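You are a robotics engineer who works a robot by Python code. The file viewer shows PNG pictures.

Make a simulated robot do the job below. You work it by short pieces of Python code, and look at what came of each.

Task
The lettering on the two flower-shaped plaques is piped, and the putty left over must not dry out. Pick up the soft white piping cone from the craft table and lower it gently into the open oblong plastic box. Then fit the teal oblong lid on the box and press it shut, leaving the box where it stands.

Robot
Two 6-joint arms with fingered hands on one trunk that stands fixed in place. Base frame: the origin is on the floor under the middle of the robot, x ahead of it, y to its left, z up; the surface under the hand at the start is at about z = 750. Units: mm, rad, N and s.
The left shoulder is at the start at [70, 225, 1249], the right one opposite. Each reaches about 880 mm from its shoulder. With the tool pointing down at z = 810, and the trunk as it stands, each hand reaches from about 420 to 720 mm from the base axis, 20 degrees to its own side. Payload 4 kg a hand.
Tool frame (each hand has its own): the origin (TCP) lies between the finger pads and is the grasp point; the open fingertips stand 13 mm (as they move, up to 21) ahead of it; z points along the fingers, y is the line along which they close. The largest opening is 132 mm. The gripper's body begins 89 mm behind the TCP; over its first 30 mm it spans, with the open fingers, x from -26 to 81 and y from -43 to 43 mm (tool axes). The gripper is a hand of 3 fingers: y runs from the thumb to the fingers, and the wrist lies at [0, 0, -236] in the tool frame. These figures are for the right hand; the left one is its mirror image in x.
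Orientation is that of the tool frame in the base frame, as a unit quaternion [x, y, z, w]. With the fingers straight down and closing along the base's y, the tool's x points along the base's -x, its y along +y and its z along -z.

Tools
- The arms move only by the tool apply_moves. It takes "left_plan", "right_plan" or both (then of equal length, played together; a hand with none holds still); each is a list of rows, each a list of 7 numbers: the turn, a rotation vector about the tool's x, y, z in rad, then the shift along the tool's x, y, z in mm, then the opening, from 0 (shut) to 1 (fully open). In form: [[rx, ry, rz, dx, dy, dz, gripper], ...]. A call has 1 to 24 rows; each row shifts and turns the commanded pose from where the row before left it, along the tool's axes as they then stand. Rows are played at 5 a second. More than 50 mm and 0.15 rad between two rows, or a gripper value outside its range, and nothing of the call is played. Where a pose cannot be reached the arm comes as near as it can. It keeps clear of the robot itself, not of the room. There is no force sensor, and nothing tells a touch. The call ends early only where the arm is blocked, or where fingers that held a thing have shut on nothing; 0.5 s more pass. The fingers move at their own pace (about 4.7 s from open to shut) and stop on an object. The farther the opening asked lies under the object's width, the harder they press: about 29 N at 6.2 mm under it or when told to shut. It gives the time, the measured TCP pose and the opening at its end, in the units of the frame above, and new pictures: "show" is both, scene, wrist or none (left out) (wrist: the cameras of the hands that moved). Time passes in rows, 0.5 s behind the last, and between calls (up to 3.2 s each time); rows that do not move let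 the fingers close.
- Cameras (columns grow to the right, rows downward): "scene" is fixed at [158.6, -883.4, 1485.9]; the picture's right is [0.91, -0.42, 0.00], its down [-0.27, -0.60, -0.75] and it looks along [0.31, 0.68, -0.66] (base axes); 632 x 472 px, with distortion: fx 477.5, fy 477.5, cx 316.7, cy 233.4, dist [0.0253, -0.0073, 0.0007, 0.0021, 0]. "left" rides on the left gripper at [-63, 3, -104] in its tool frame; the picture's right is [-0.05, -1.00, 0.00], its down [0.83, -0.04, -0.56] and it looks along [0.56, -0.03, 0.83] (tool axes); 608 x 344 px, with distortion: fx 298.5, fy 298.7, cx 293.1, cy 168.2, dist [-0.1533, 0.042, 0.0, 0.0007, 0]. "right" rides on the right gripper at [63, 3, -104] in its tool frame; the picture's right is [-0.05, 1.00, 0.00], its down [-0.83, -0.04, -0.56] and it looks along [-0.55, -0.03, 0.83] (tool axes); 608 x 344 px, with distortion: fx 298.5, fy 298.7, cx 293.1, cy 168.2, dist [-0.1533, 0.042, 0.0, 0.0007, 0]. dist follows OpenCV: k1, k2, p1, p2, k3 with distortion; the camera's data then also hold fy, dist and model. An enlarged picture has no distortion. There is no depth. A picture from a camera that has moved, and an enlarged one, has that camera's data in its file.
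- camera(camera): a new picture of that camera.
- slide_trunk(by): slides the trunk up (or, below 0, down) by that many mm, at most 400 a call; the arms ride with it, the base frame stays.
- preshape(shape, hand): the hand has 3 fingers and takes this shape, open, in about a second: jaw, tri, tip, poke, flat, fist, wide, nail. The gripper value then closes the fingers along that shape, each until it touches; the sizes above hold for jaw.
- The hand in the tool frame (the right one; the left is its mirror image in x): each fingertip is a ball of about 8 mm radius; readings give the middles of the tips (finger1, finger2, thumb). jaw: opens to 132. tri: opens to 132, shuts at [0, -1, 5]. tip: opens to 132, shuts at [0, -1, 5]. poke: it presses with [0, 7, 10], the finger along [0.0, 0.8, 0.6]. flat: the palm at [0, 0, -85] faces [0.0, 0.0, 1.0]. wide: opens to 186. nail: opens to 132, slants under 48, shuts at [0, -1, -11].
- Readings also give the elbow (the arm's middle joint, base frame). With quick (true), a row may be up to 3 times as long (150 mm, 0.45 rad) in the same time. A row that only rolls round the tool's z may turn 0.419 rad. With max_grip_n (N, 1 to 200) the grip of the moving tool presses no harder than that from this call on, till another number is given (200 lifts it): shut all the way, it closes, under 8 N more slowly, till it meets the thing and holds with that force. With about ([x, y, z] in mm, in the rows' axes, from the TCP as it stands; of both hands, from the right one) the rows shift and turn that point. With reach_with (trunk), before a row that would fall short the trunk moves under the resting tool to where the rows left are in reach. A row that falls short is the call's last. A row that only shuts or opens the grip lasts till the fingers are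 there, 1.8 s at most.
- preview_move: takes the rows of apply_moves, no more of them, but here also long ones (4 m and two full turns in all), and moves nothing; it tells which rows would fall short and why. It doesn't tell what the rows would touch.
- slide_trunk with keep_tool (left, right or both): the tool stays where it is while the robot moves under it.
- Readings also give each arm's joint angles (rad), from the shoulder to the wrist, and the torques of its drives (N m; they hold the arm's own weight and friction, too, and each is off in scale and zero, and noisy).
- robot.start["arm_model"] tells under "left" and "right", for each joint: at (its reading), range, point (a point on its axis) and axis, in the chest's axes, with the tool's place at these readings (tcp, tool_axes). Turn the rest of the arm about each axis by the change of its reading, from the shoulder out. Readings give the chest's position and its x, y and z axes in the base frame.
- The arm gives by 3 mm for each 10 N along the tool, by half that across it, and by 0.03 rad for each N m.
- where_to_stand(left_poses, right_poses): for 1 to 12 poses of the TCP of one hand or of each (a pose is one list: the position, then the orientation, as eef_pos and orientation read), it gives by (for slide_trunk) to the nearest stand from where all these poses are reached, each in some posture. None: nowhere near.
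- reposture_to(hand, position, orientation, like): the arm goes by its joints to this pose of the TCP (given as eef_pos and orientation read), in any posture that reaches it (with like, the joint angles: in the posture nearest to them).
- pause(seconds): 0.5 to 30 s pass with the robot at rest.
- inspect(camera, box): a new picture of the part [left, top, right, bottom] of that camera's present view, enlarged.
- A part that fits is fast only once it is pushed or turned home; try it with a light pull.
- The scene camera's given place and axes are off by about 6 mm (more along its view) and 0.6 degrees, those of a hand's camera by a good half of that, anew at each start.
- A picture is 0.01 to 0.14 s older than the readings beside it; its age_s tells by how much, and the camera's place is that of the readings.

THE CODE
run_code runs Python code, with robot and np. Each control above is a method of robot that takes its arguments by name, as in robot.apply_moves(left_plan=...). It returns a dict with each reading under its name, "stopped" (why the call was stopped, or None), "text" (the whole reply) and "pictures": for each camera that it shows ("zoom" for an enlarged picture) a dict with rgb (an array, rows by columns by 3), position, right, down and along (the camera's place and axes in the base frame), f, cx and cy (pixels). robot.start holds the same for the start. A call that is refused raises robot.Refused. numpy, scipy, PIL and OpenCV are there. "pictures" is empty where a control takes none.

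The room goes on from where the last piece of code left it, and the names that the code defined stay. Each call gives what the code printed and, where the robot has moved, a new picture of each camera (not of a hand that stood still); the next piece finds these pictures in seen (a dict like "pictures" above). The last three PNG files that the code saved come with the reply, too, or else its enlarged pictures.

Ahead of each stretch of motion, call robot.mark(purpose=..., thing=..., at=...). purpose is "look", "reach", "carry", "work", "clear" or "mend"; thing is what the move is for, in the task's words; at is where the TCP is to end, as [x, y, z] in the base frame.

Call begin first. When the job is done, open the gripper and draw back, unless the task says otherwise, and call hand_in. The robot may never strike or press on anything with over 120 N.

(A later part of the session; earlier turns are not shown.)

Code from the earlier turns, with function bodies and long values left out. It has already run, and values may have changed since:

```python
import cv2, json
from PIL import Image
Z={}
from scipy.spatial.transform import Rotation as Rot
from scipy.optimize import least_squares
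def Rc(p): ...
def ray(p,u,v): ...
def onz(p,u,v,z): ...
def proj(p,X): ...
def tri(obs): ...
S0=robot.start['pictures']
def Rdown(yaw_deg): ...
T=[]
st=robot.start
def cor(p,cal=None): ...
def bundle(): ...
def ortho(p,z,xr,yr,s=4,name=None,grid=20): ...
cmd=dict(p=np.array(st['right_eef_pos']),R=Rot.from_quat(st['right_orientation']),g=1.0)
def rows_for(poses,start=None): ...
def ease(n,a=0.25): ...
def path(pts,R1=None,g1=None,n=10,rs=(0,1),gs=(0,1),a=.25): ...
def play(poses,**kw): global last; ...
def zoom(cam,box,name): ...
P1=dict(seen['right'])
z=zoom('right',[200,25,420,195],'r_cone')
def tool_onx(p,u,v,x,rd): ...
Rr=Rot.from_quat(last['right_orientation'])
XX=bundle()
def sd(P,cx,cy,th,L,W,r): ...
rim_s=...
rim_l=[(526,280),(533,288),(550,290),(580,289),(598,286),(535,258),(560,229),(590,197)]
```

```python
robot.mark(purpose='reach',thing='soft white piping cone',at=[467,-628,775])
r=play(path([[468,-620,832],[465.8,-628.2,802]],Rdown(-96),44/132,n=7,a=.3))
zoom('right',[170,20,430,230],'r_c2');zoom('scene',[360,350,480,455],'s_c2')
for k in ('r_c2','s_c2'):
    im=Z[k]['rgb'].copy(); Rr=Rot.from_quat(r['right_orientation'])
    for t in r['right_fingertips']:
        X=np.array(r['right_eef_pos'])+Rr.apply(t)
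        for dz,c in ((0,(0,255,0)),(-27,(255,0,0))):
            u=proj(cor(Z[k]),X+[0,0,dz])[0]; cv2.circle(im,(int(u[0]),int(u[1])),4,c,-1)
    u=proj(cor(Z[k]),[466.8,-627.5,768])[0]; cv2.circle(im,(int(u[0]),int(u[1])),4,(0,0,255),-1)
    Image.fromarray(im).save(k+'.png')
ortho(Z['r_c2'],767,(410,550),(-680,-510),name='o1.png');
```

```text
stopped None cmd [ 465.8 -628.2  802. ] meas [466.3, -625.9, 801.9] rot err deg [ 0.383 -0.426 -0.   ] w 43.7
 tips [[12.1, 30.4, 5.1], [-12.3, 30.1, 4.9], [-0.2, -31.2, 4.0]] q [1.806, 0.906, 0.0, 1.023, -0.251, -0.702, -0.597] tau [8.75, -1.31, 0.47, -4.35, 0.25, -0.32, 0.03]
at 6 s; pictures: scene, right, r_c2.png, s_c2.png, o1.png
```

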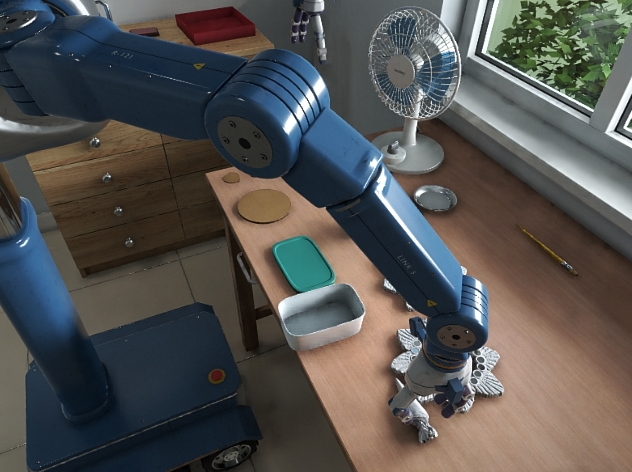

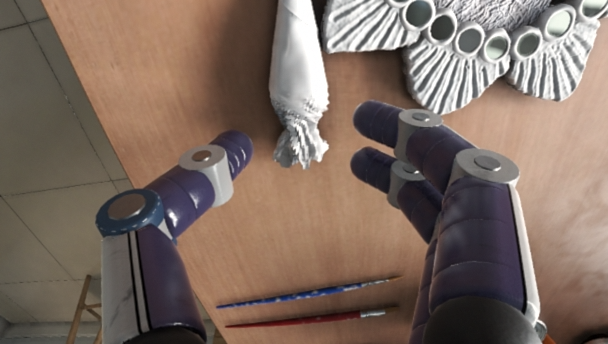

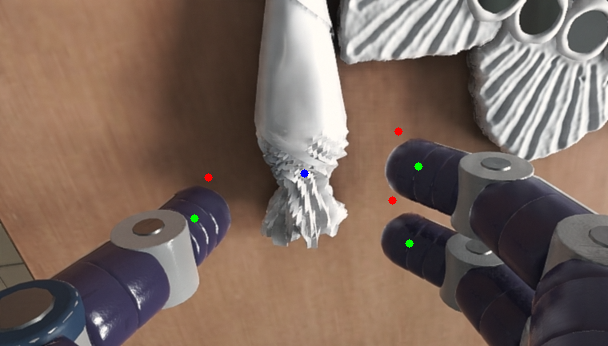

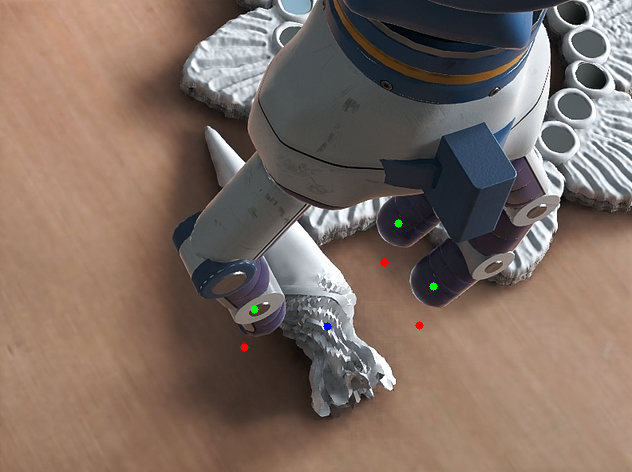

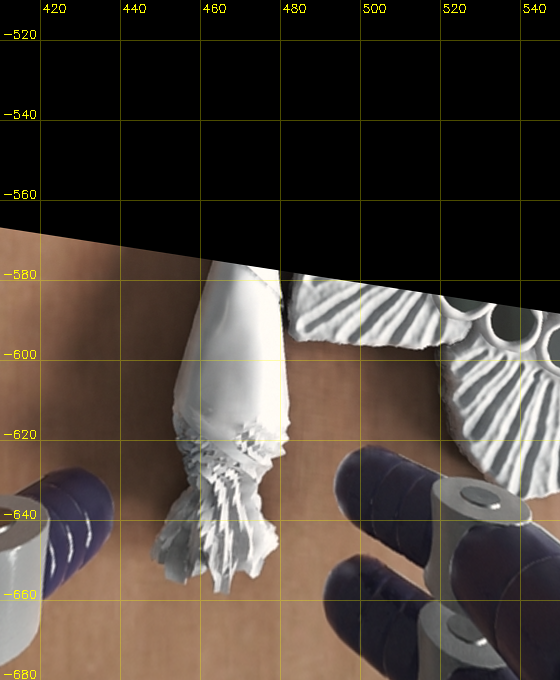

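```python
rd44=last; P2=dict(seen['right']);P2['cam']='right'
robot.mark(purpose='reach',thing='soft white piping cone',at=[466,-628,772])
ps=path([[466,-628.2,772.5]],None,None,n=4,a=.4)
ps+= [(ps[-1][0],ps[-1][1],0.0)]*3
r=play(ps,max_grip_n=5)
zoom('right',[170,20,430,230],'r_c3');zoom('scene',[360,360,480,465],'s_c3');
```

```text
stopped None cmd [ 466.  -628.2  772.5] meas [466.3, -627.8, 771.1] rot err deg [ 0.383 -0.426 -0.077] w 6.0
 tips [[12.0, 12.6, 4.3], [-12.6, 5.3, 5.9], [0.2, -15.8, 4.1]] q [1.662, 0.853, 0.0, 0.925, -0.07, -0.695, -0.693] tau [8.52, 0.41, 1.33, -4.22, 0.26, -0.36, -0.03]
at 10 s; pictures: scene, right, r_c3.png, s_c3.png
```

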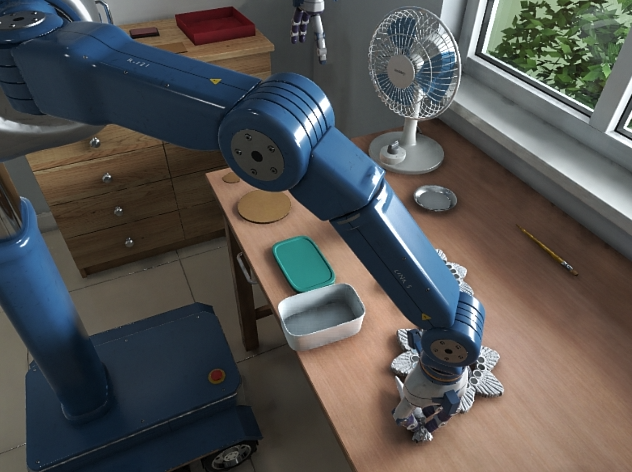

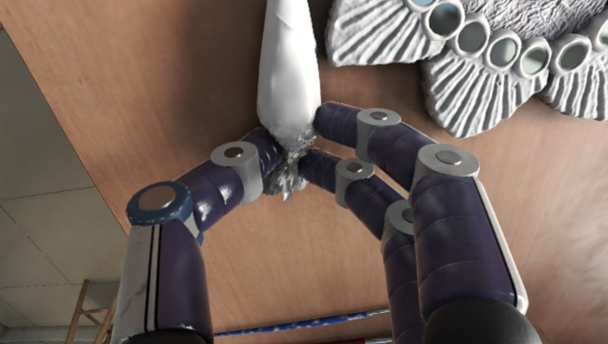

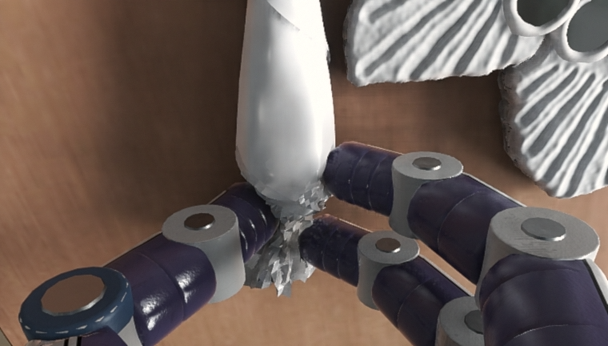

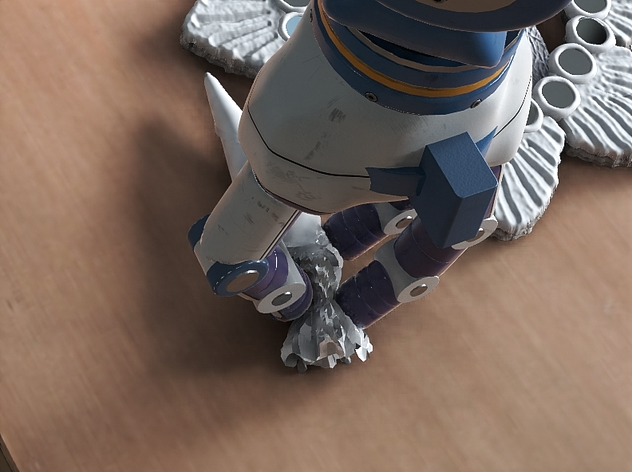

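```python
print(last['text'])
zoom('right',[220,70,370,210],'r_c4');zoom('scene',[385,372,455,452],'s_c4')
r=last
for k in ('r_c4','s_c4'):
    im=Z[k]['rgb'].copy(); Rr=Rot.from_quat(r['right_orientation'])
    im=(255*(im/255.)**.65).astype(np.uint8); im=cv2.resize(im,None,fx=2,fy=2,interpolation=cv2.INTER_CUBIC)
    q=cor(Z[k])
    for t in r['right_fingertips']:
        X=np.array(r['right_eef_pos'])+Rr.apply(t)
        u=proj(q,X)[0]*2; cv2.circle(im,(int(u[0]),int(u[1])),int(2*8*q['f']/((X-q['position'])@q['along'])),(0,255,0),1)
    Image.fromarray(im).save(k+'.png')
ortho(Z['r_c3'],767,(410,550),(-680,-560),name='o1.png');
```

```text
clock: 9.9
left_eef_pos: [659.1, 225.7, 1027.9]
left_orientation: [0.001, 1.0, 0.001, -0.002]
left_gripper_width: 131.9
left_shape: jaw
left_fingertips: [[-12.0, 74.7, 5.2], [12.4, 73.6, 5.2], [0.3, -75.5, 4.3]]
left_joint angles: [2.201, 0.0, 0.0, 1.176, -0.002, -1.009, 1.573]
left_joint torques: [20.13, -0.56, 0.38, -8.45, -0.09, -0.08, 0.14]
left_elbow: [346.7, 224.2, 1416.1]
right_eef_pos: [466.3, -627.8, 771.1]
right_orientation: [0.744, 0.669, 0.005, 0.0]
right_gripper_width: 6.0
right_shape: jaw
right_fingertips: [[12.0, 12.6, 4.3], [-12.6, 5.3, 5.9], [0.2, -15.8, 4.1]]
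right_joint angles: [1.662, 0.853, 0.0, 0.925, -0.07, -0.695, -0.693]
right_joint torques: [8.52, 0.41, 1.33, -4.22, 0.26, -0.36, -0.03]
right_elbow: [283.2, -468.4, 1239.5]
right joints allow a turn about the tool's z of: [3.665, -2.269]
trunk travel left (down, up): [-782.0, 58.0]
chest position: [23.9, 1.5, 1249.3]
chest axes: [[0.9998, 0.0, -0.0191], [0.0, 1.0, -0.0001], [0.0191, 0.0001, 0.9998]]
at 10 s; pictures: r_c4.png, s_c4.png, o1.png
```

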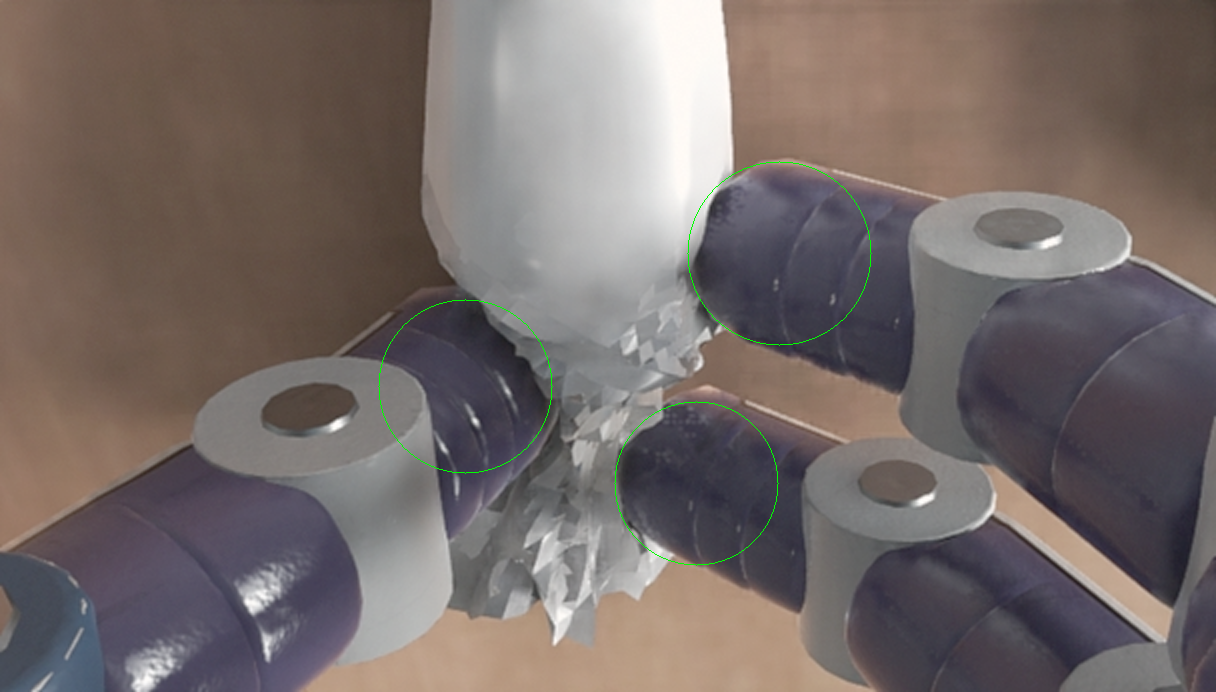

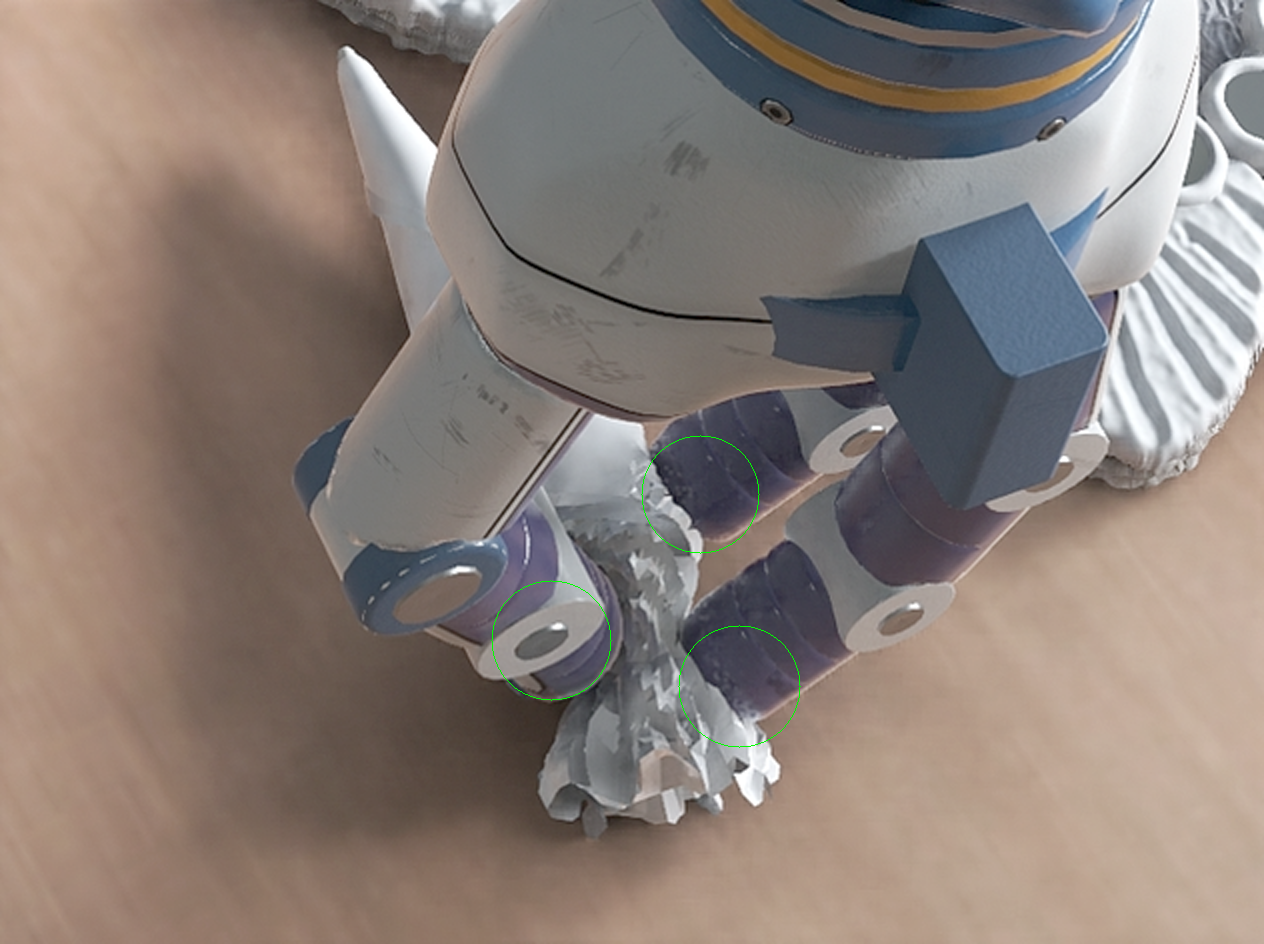

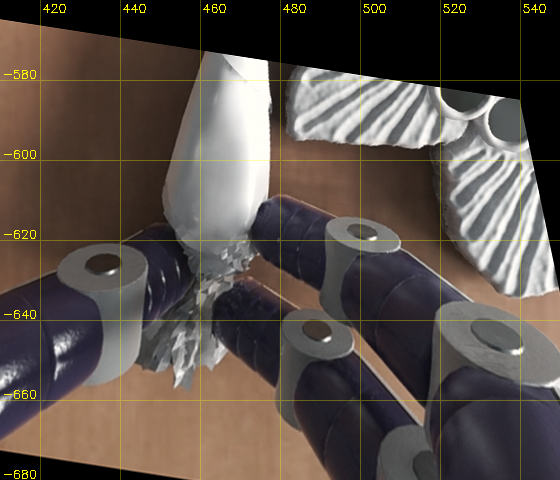

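```python
robot.mark(purpose='carry',thing='soft white piping cone',at=[434,-384,778])
r=play(path([[465,-628,800],[463,-625,830]],None,None,n=7,a=.35))
zoom('scene',[350,320,480,450],'s_c5');
```

```text
stopped None cmd [ 463. -625.  830.] meas [463.9, -624.3, 828.5] rot err deg [ 0.383 -0.426 -0.   ] w 5.9
 tips [[12.4, 11.8, 4.7], [-12.6, 5.3, 5.9], [0.2, -15.8, 4.1]] q [1.962, 0.969, 0.0, 1.124, -0.456, -0.717, -0.476] tau [7.62, -4.2, 0.76, -4.15, 0.27, -0.34, 0.01]
at 12 s; pictures: scene, right, s_c5.png
```

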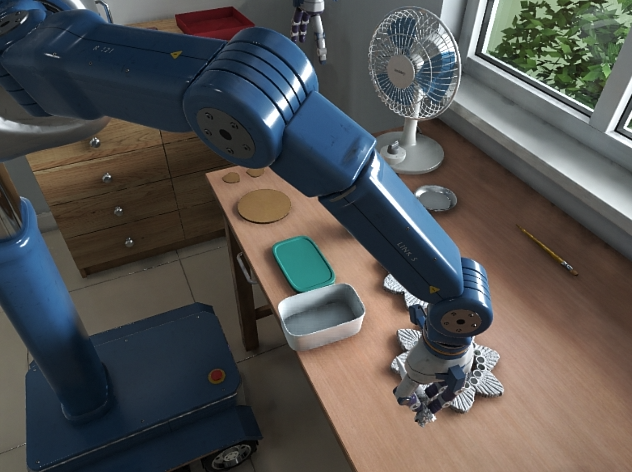

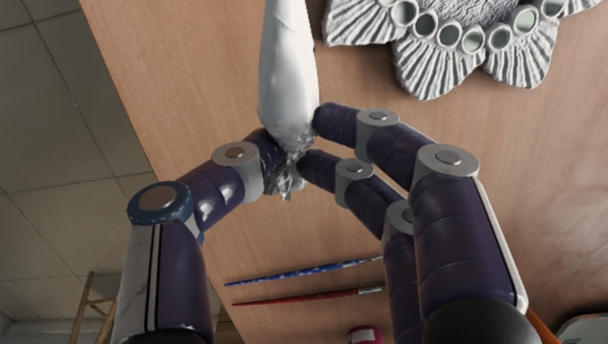

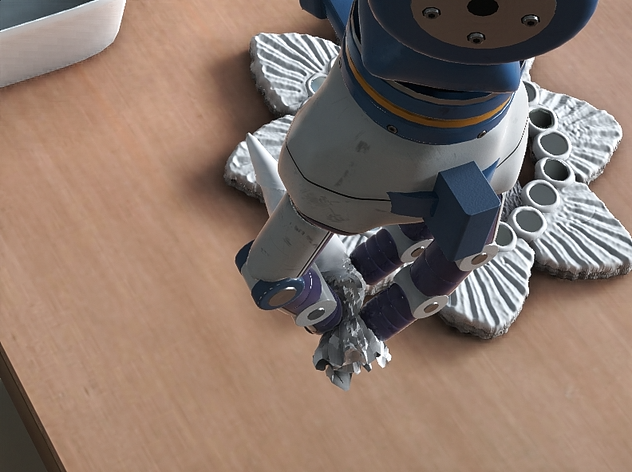

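```python
rdl=last
tip=tool_onx(Z['s_c5'],250,135,89,last); print('tip in tool',tip)
assert tip[2]<25
ps=path([[452,-540,852],[438,-430,856],[433,-383,848]],Rdown(-4.2),None,n=16,a=.25)
print(robot.preview_move(right_plan=rows_for(ps))['text'])
r=play(ps)
P3=dict(r['pictures'].get('right',{}))
zoom('scene',[255,235,395,360],'s_b2');zoom('right',[130,0,460,200],'r_b2');
```

```text
tip in tool [89.    -2.611 10.988]
every row is in reach
right fingertips at the last pose, as now bent (base frame): [[422.0, -370.0, 842.0], [445.0, -379.0, 841.0], [432.0, -399.0, 842.0]]
stopped None cmd [ 433. -383.  848.] meas [433.7, -382.9, 846.2] rot err deg [ 0.115 -0.004  0.301] w 5.9
 tips [[12.4, 11.8, 4.7], [-12.6, 5.3, 5.9], [0.2, -15.8, 4.1]] q [2.236, 0.745, 0.0, 1.948, -1.285, -0.438, -0.881] tau [8.28, -3.72, 1.01, 0.06, 0.28, -0.22, -0.07]
at 15 s; pictures: scene, right, s_b2.png, r_b2.png
```

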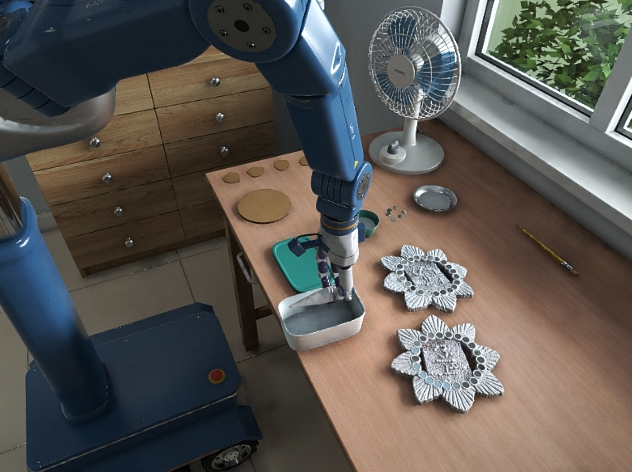

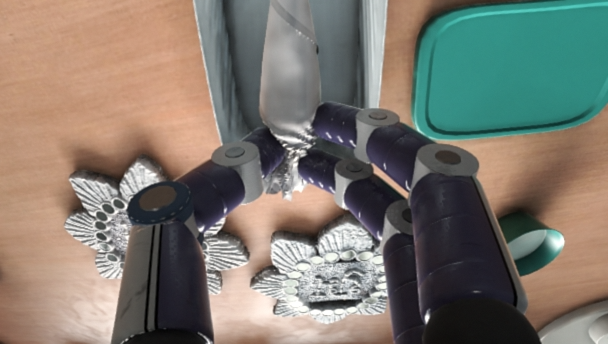

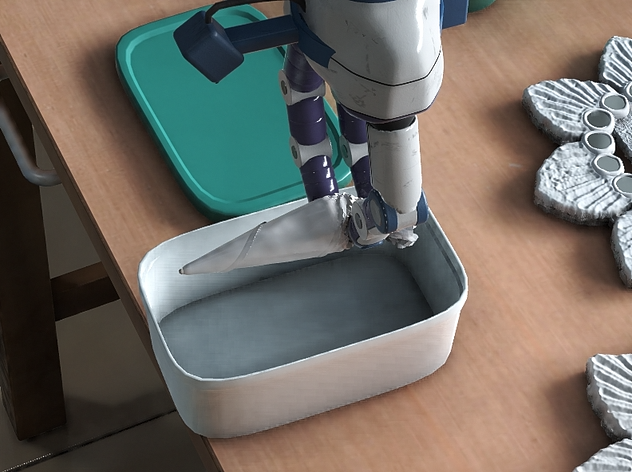

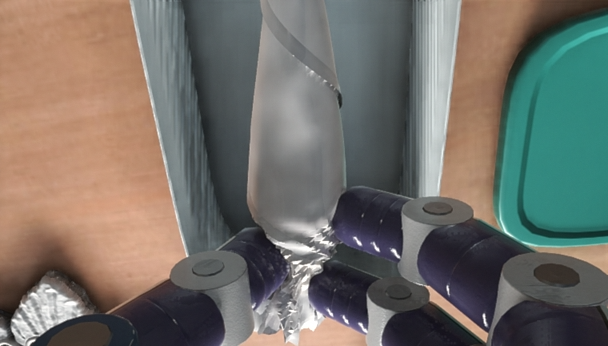

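```python
rdb=last; P3=dict(seen['right']);P3['cam']='right'
def tool_ony(p,u,v,y,rd):
    q=cor(p);R=Rot.from_quat(rd['right_orientation']); o=R.inv().apply(q['position']-np.array(rd['right_eef_pos'])); d=R.inv().apply(ray(q,u,v)); return o+d*(y-o[1])/d[1]
def tool(X,rd): return Rot.from_quat(rd['right_orientation']).inv().apply(np.array(X)-np.array(rd['right_eef_pos']))
for y in (-5,-2.6,0): print('tip',tool_ony(Z['s_b2'],180,271,y,last))
rim_r=[(132,10),(148,90),(168,180),(185,250),(461,10),(452,90),(441,180)]
for zz in (798,801,804,807):
    A=np.array([onz(cor(Z['box']),*q,zz) for q in rim_s]);B=np.array([onz(cor(Z['r_b2']),*q,zz) for q in rim_r])
    s=least_squares(lambda x:sd(A,*x),[410,-380,-.07,150,92,22]); print(zz,s.x,sd(B,*s.x),tool(B,last)[:,1])
for n,uv,x in [('th d',(207,267),11),('th d out',(169,278),10),('f d',(437,208),23),('f d out',(474,214),22)]: print(n,tool_onx(Z['r_b2'],*uv,x,last))
for n,uv,x in [('th m',(157,198),13),('th m out',(127,212),12),('f m',(448,157),23),('f m out',(480,162),22)]: print(n,tool_onx(P3,*uv,x,last))
zoom('right',[395,0,608,150],'r_lid1')
ortho(Z['r_lid1'],760,(370,520),(-320,-120),name='o1.png');ortho(Z['lid'],760,(370,520),(-320,-120),name='o2.png');ortho(Z['r_b2'],803,(320,510),(-450,-310),name='o3.png');
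```

```text
tip [87.907 -5.     7.561]
tip [87.198 -2.6   10.6  ]
tip [86.43   0.    13.893]
798 [ 409.743 -378.537   -0.074  151.485   92.505   25.685] [ 5.433  5.632  5.206  4.254 -3.03  -2.713 -2.587] [-48.837 -49.173 -48.934 -48.158  46.042  46.222  46.161]
801 [ 408.653 -380.739   -0.074  150.825   92.102   25.573] [ 2.433  2.629  2.211  1.277 -1.422 -1.111 -0.988] [-47.907 -48.237 -48.002 -47.241  45.178  45.355  45.295]
804 [ 407.564 -382.942   -0.074  150.165   91.698   25.461] [-0.566 -0.374 -0.784 -1.699  0.186  0.491  0.612] [-46.977 -47.301 -47.07  -46.324  44.315  44.488  44.43 ]
807 [ 406.475 -385.145   -0.074  149.505   91.295   25.349] [-3.565 -3.377 -3.778 -4.676  1.794  2.094  2.212] [-46.047 -46.364 -46.139 -45.407  43.451  43.621  43.564]
th d [ 11.    -23.688 -18.254]
th d out [ 10.    -32.018 -20.71 ]
f d [ 23.     26.784 -18.423]
f d out [ 22.     34.138 -20.019]
th m [ 13.    -41.729 -45.911]
th m out [ 12.    -49.503 -50.673]
f m [ 23.     39.276 -45.903]
f m out [ 22.     48.017 -47.405]
at 15 s; pictures: o1.png, o2.png, o3.png
```

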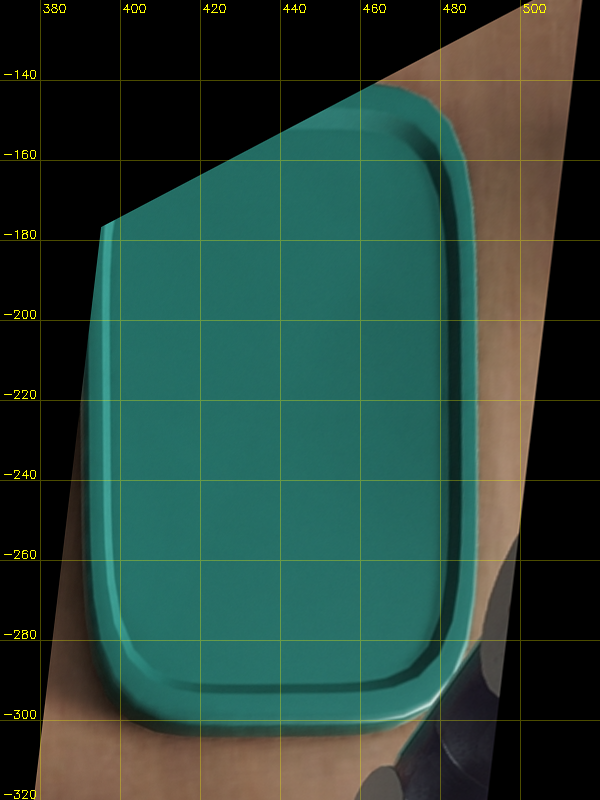

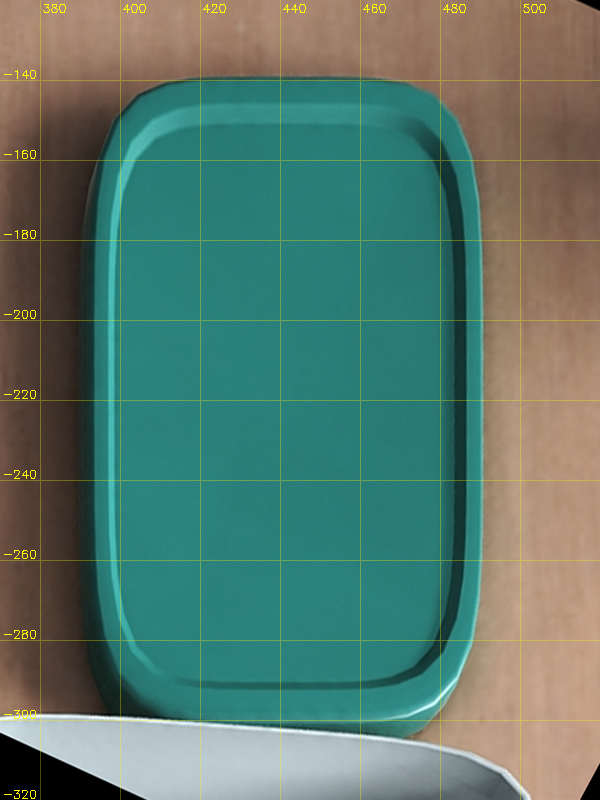

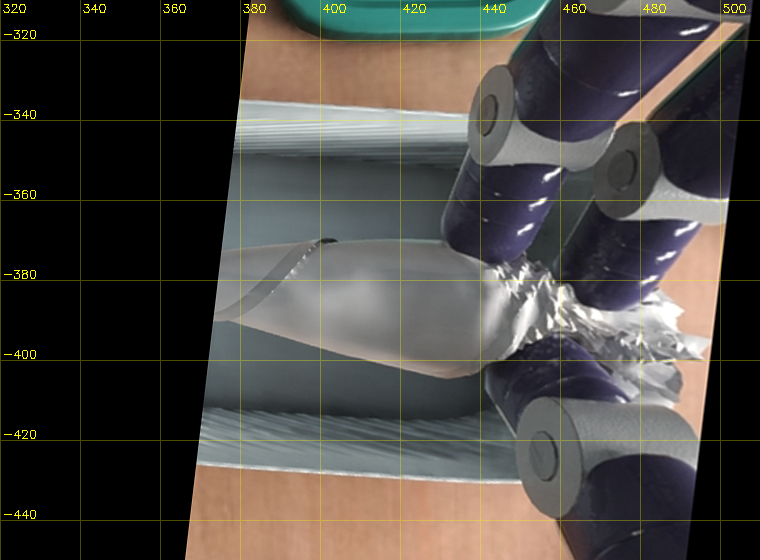

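```python
robot.mark(purpose='carry',thing='soft white piping cone',at=[435,-385,776])
r=play(path([[434.8,-384.8,815],[435,-385,777.5]],None,None,n=12,a=.4))
zoom('scene',[255,250,385,360],'s_b3');zoom('right',[100,0,520,240],'r_b3');
```

```text
stopped None cmd [ 435.  -385.   777.5] meas [437.2, -383.7, 778.1] rot err deg [ 0.7    0.318 -0.157] w 5.0
 tips [[12.3, 11.4, 5.8], [-12.6, 5.3, 5.9], [0.3, -14.6, 5.1]] q [1.977, 0.614, 0.0, 1.792, -1.087, -0.239, -0.995] tau [7.27, -1.49, 1.18, 0.67, 0.35, -0.1, 0.05]
at 18 s; pictures: scene, right, s_b3.png, r_b3.png
```

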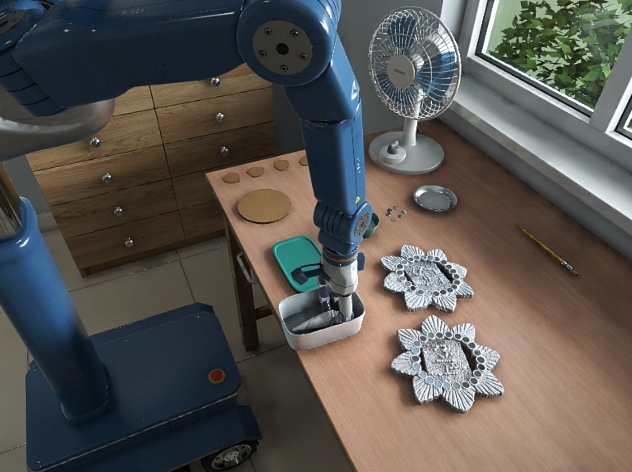

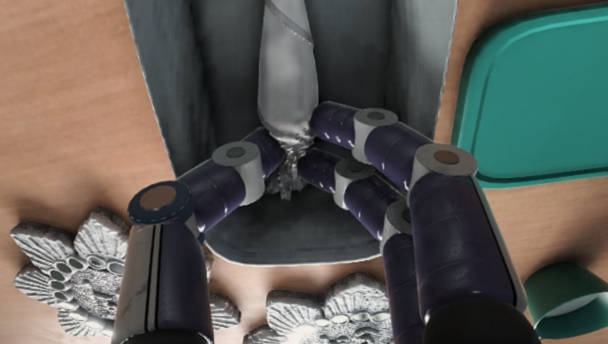

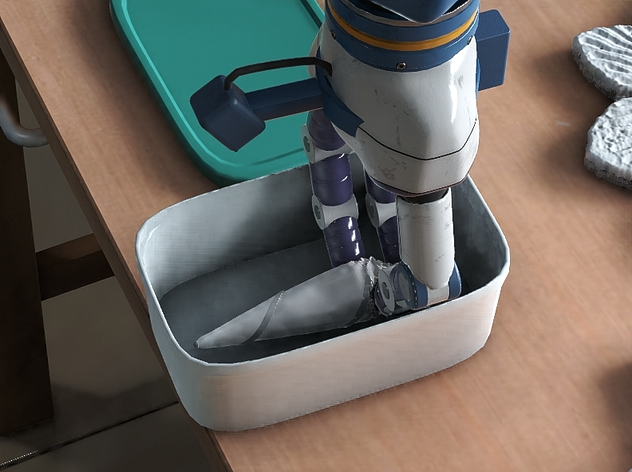

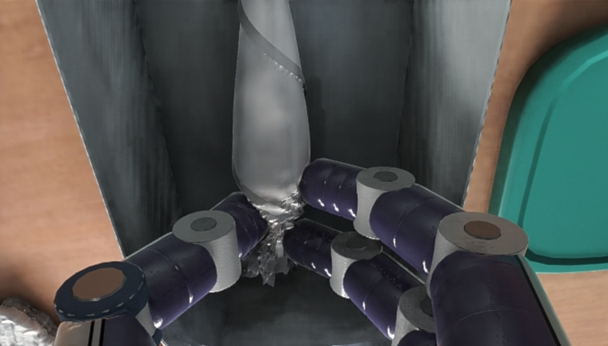

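```python
rdin=last; P4=dict(seen['right']);P4['cam']='right'
ps=path([[434.5,-386.8,775]],None,None,n=2,a=.5)
robot.mark(purpose='carry',thing='soft white piping cone',at=[435,-386,775])
r=play(ps)
robot.mark(purpose='clear',thing='soft white piping cone',at=[436,-386,830])
r=play([(cmd['p'],cmd['R'],14/132),(cmd['p']+[0,0,1.5],cmd['R'],20/132),(cmd['p']+[0,0,7],cmd['R'],25/132)])
zoom('scene',[255,250,385,360],'s_b4');zoom('right',[100,0,520,240],'r_b4');
```

```text
stopped None cmd [ 434.5 -386.8  775. ] meas [436.7, -384.0, 777.7] rot err deg [ 0.585  0.323 -0.615] w 4.3
 tips [[12.3, 11.4, 5.8], [-12.6, 5.3, 5.9], [0.3, -14.6, 5.1]] q [1.972, 0.613, 0.0, 1.787, -1.08, -0.237, -0.993] tau [5.92, -1.16, 0.93, -0.37, 0.33, -0.36, 0.04]
stopped None cmd [ 434.5 -386.8  782. ] meas [436.1, -385.5, 785.2] rot err deg [ 0.814  0.314 -0.958] w 26.1
 tips [[12.0, 18.7, 3.7], [-12.3, 15.4, 3.2], [0.8, -17.6, 1.5]] q [2.002, 0.632, 0.0, 1.803, -1.103, -0.26, -0.979] tau [5.79, -0.95, 0.86, 1.92, 0.34, 0.38, -0.05]
at 20 s; pictures: scene, right, s_b4.png, r_b4.png
```

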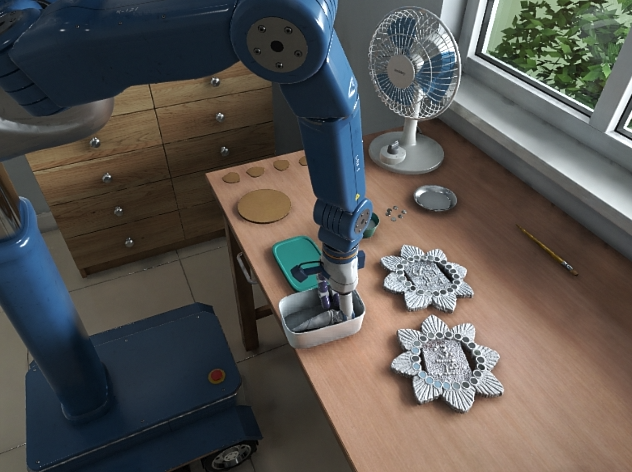

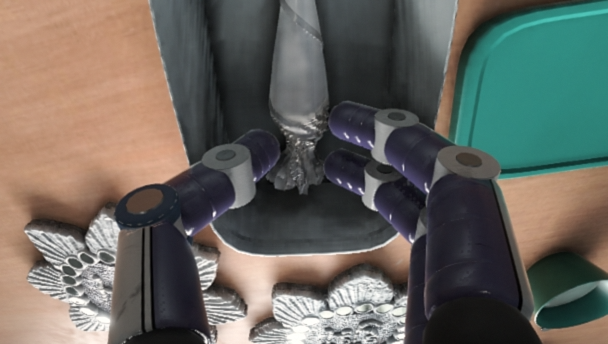

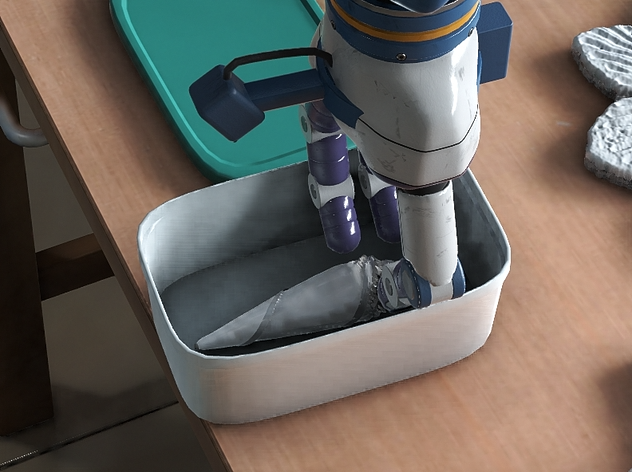

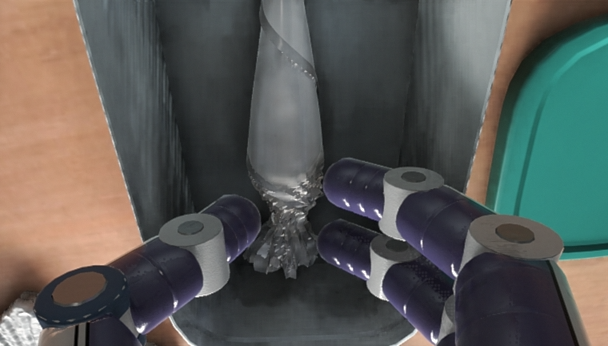

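```python
robot.mark(purpose='clear',thing='soft white piping cone',at=[436,-386,830])
p0=cmd['p'].copy()
r=play([(p0,cmd['R'],14/132),(p0+[0,0,2],cmd['R'],14/132),(p0+[0,0,7],cmd['R'],14/132),(p0+[0,0,16],cmd['R'],14/132),(p0+[0,0,28],cmd['R'],14/132),(p0+[0,0,38],cmd['R'],14/132)])
zoom('scene',[255,250,385,360],'s_b5');zoom('right',[100,0,520,240],'r_b5');
```

```text
stopped None cmd [ 434.5 -386.8  820. ] meas [433.7, -386.6, 819.0] rot err deg [0.467 0.212 0.301] w 13.0
 tips [[12.3, 14.7, 5.1], [-11.4, 15.0, 5.1], [0.1, -16.2, 3.7]] q [2.133, 0.705, 0.0, 1.885, -1.225, -0.358, -0.925] tau [8.04, -3.87, 0.95, -0.01, 0.31, -0.3, -0.04]
at 23 s; pictures: scene, right, s_b5.png, r_b5.png
```

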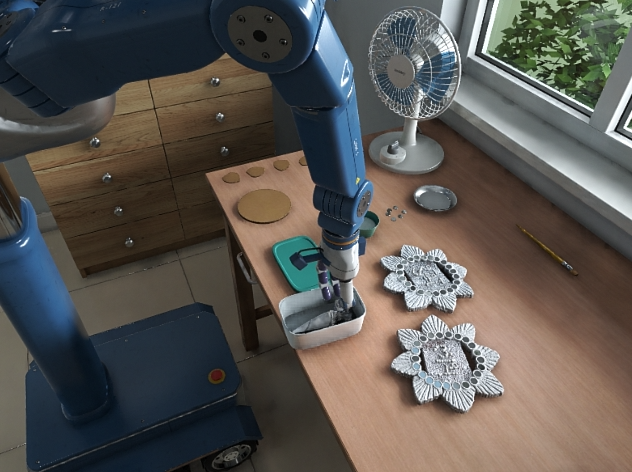

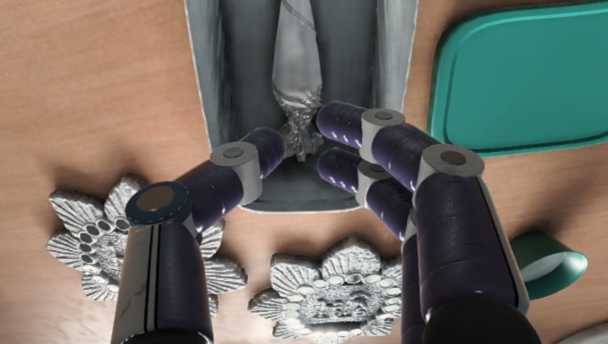

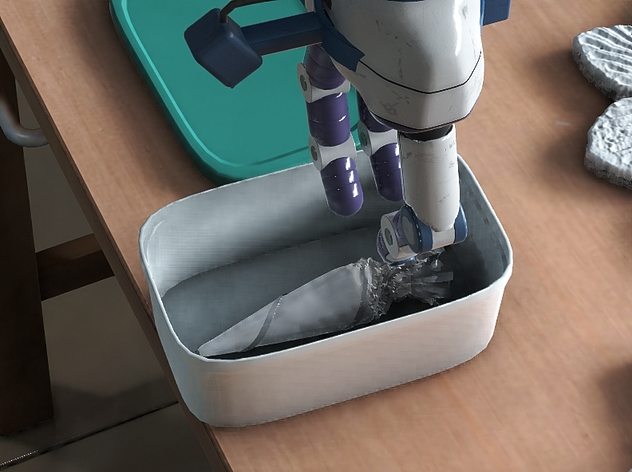

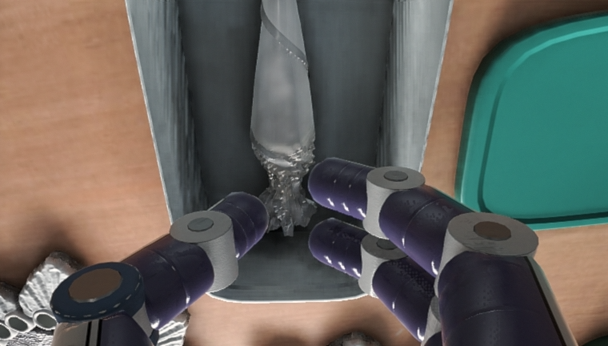

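```python
P5=dict(seen['right']);P5['cam']='right'; rd5=last
zoom('right',[395,0,608,170],'r_lid2')
robot.mark(purpose='reach',thing='teal oblong lid',at=[441,-220,764])
ps=path([[435,-378,845],[438,-300,862],[441,-222,835]],Rdown(-90),114/132,n=17,rs=(0.05,1),gs=(0.05,.95),a=.2)
print(max(np.linalg.norm(x[:3]) for x in rows_for(ps)),robot.preview_move(right_plan=rows_for(ps))['text'])
r=play(ps,max_grip_n=20)
zoom('scene',[265,270,380,356],'s_b6');zoom('right',[130,0,480,300],'r_l3');zoom('scene',[245,195,365,305],'s_l3');
```

```text
0.11550531973497885 every row is in reach
right fingertips at the last pose, as now bent (base frame): [[456.0, -210.0, 829.0], [456.0, -234.0, 829.0], [425.0, -222.0, 829.0]]
stopped None cmd [ 441. -222.  835.] meas [442.1, -223.0, 833.9] rot err deg [-0.405 -0.243 -0.162] w 113.6
 tips [[11.9, 64.2, 5.1], [-12.5, 65.2, 5.2], [0.1, -66.1, 4.0]] q [2.121, -0.019, 0.0, 2.03, 0.066, -0.068, -0.045] tau [10.38, 1.24, 0.83, 0.12, 0.24, -0.33, -0.06]
at 26 s; pictures: scene, right, s_b6.png, r_l3.png, s_l3.png
```

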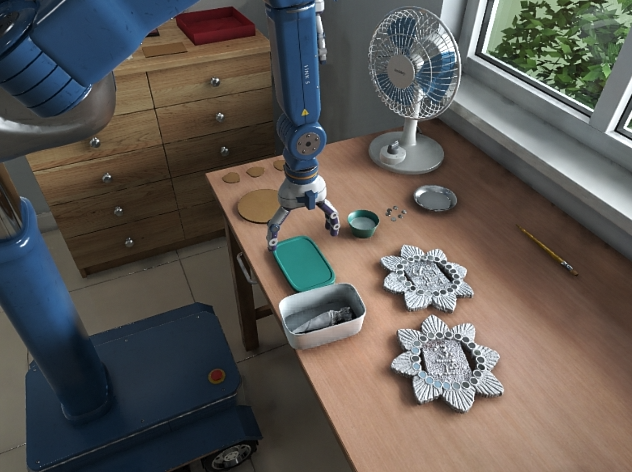

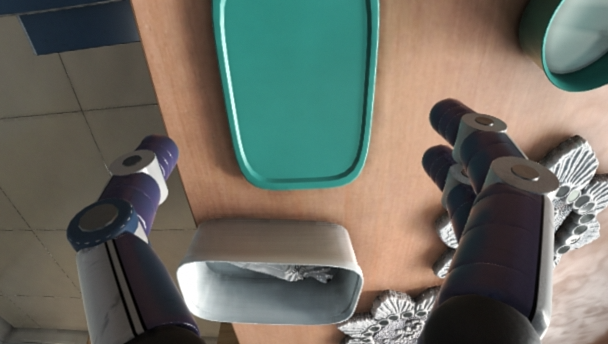

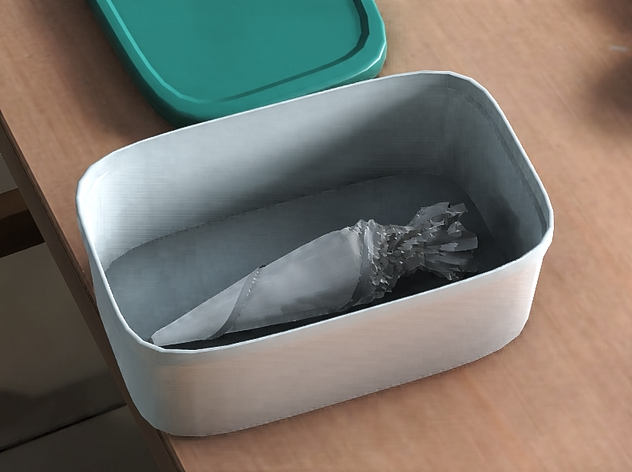

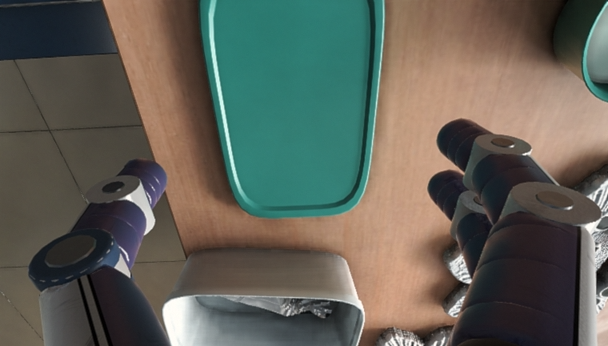

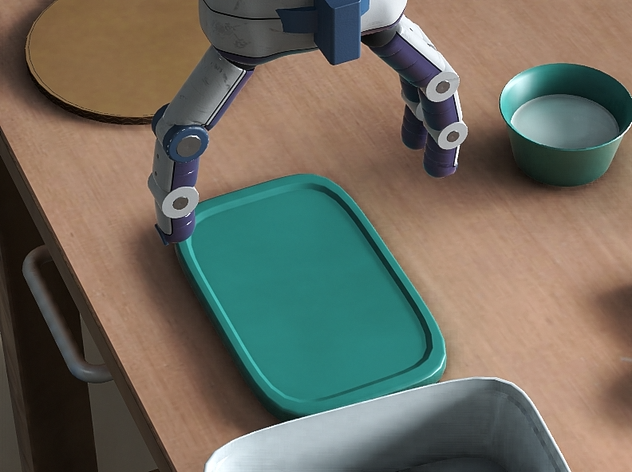

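```python
rd6=last;P6=dict(seen['right']);P6['cam']='right'
zoom('right',[165,205,375,335],'r_b6');zoom('right',[215,100,385,200],'r_l4');zoom('right',[200,0,395,110],'r_l5')
a=ortho(Z['r_l3'],760,(380,500),(-320,-130),s=4);b=ortho(Z['lid'],760,(380,500),(-320,-130),s=4);c=ortho(Z['r_lid2'],760,(380,500),(-320,-130),s=4)
Image.fromarray(np.hstack([a,b,c])).save('o1.png')
a=ortho(Z['r_b6'],803.5,(320,500),(-440,-320),s=4);b=ortho(Z['s_b6'],803.5,(320,500),(-440,-320),s=4)
c=ortho(Z['r_b5'],803.5,(320,500),(-440,-320),s=4);d=ortho(Z['box'],803.5,(320,500),(-440,-320),s=4)
Image.fromarray(np.vstack([np.hstack([a,b]),np.hstack([c,d])])).save('o2.png')
Image.fromarray(np.vstack([Z[k]['rgb'] for k in ('r_b6','r_l4','r_l5')])).save('o3.png')
```

```text
at 26 s; pictures: o1.png, o2.png, o3.png
```

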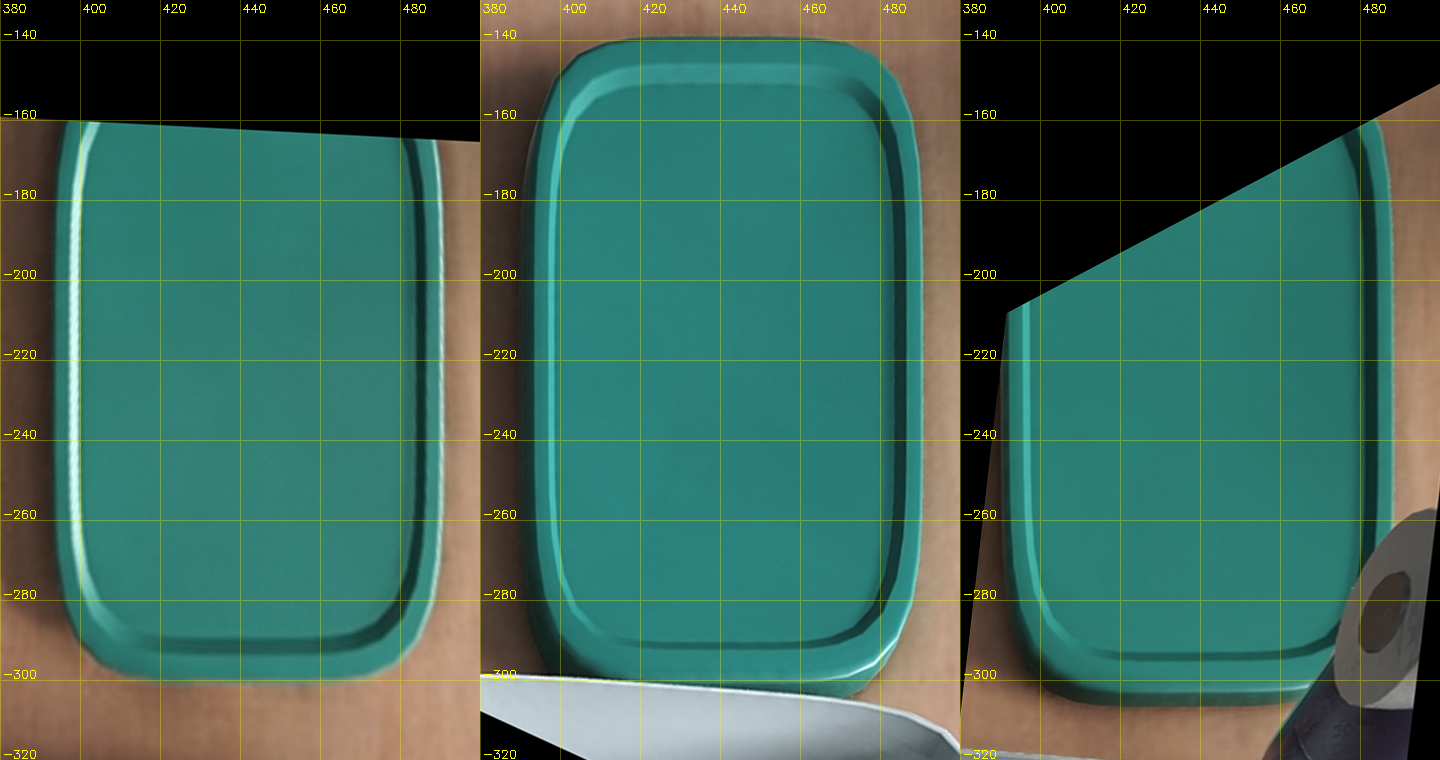

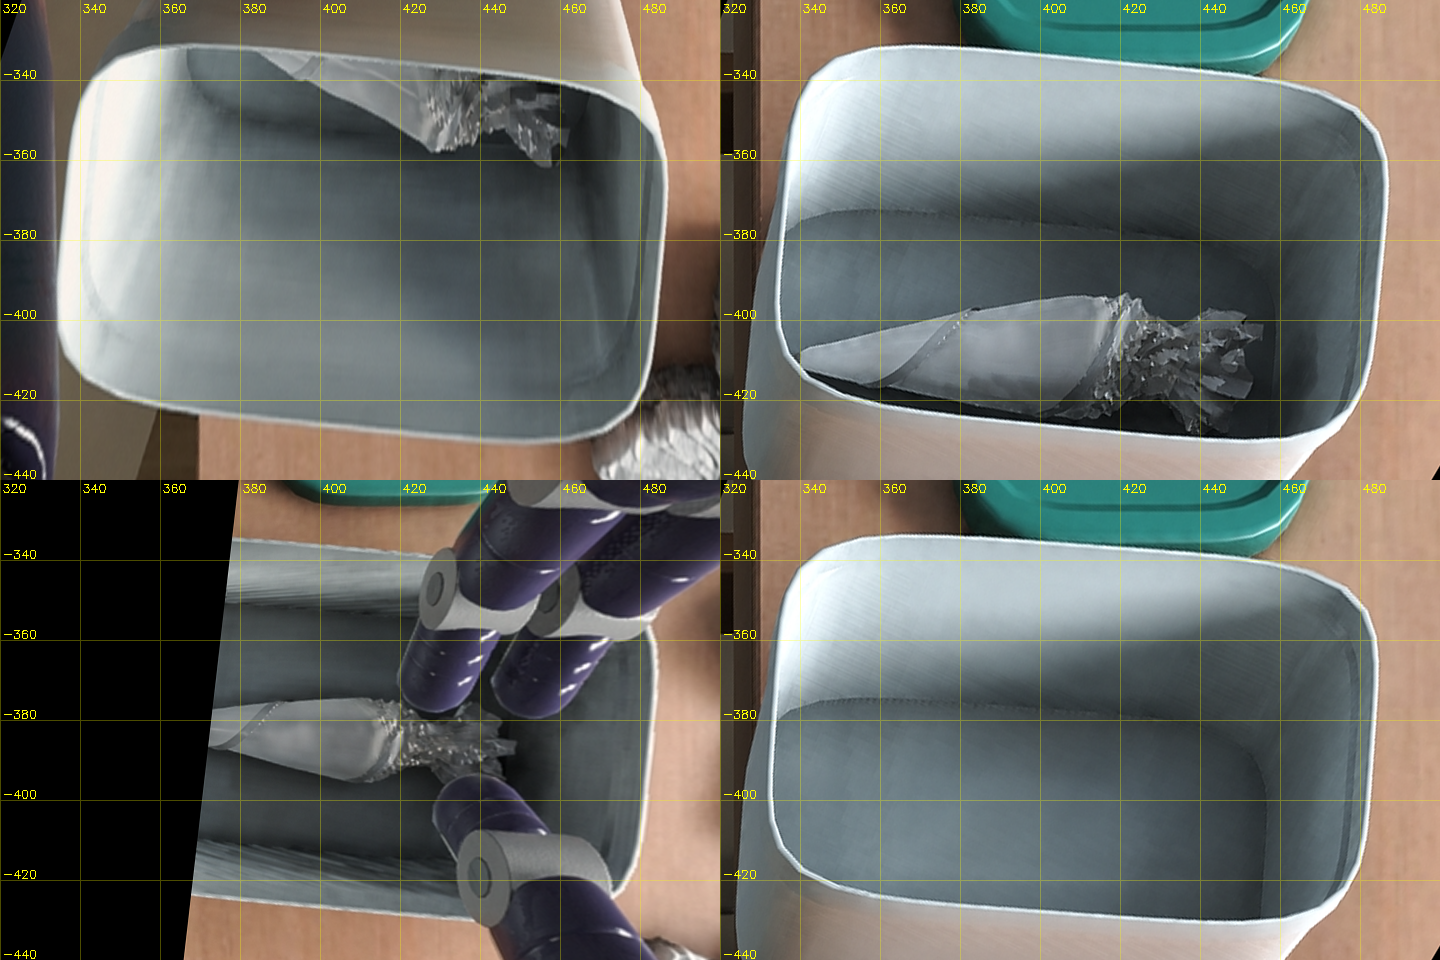

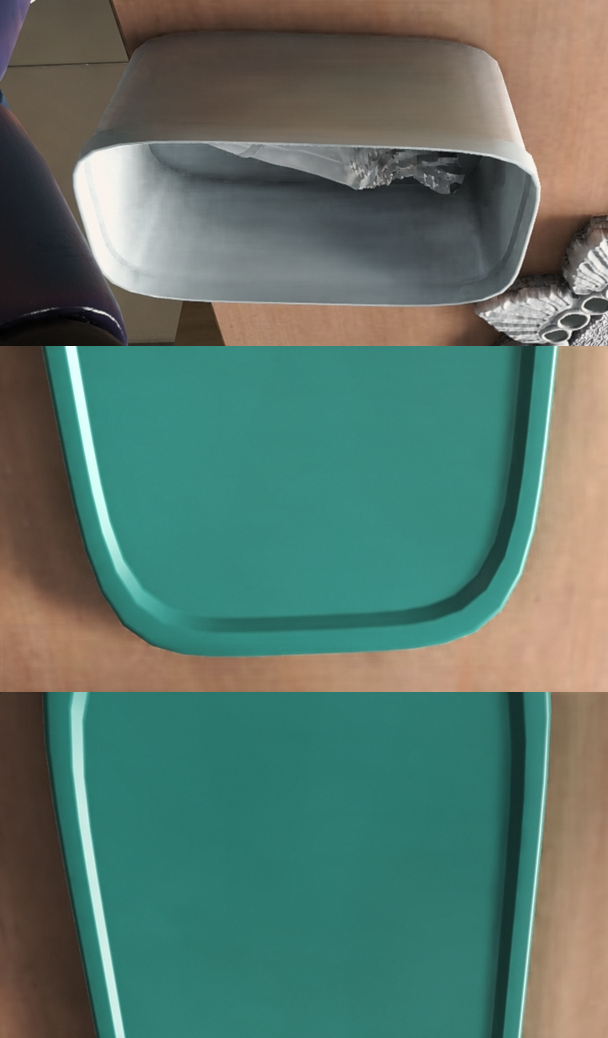

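```python
robot.mark(purpose='reach',thing='teal oblong lid',at=[442,-220,764])
r=play(path([[441.3,-220.3,790],[441.3,-220,764]],Rdown(-89.8),110/132,n=9,a=.4))
zoom('scene',[245,205,365,305],'s_l7');zoom('right',[100,60,260,200],'r_l7a');zoom('right',[370,50,530,210],'r_l7b');
```

```text
stopped None cmd [ 441.3 -220.   764. ] meas [440.1, -219.5, 762.7] rot err deg [-0.486 -0.163  0.043] w 111.6
 tips [[11.8, 63.8, 6.2], [-12.1, 63.4, 4.8], [-0.8, -63.3, 4.8]] q [1.899, -0.028, 0.0, 1.878, 0.056, 0.002, -0.035] tau [10.13, 2.19, 0.8, 0.64, 0.37, -0.2, -0.04]
at 29 s; pictures: scene, right, s_l7.png, r_l7a.png, r_l7b.png
```

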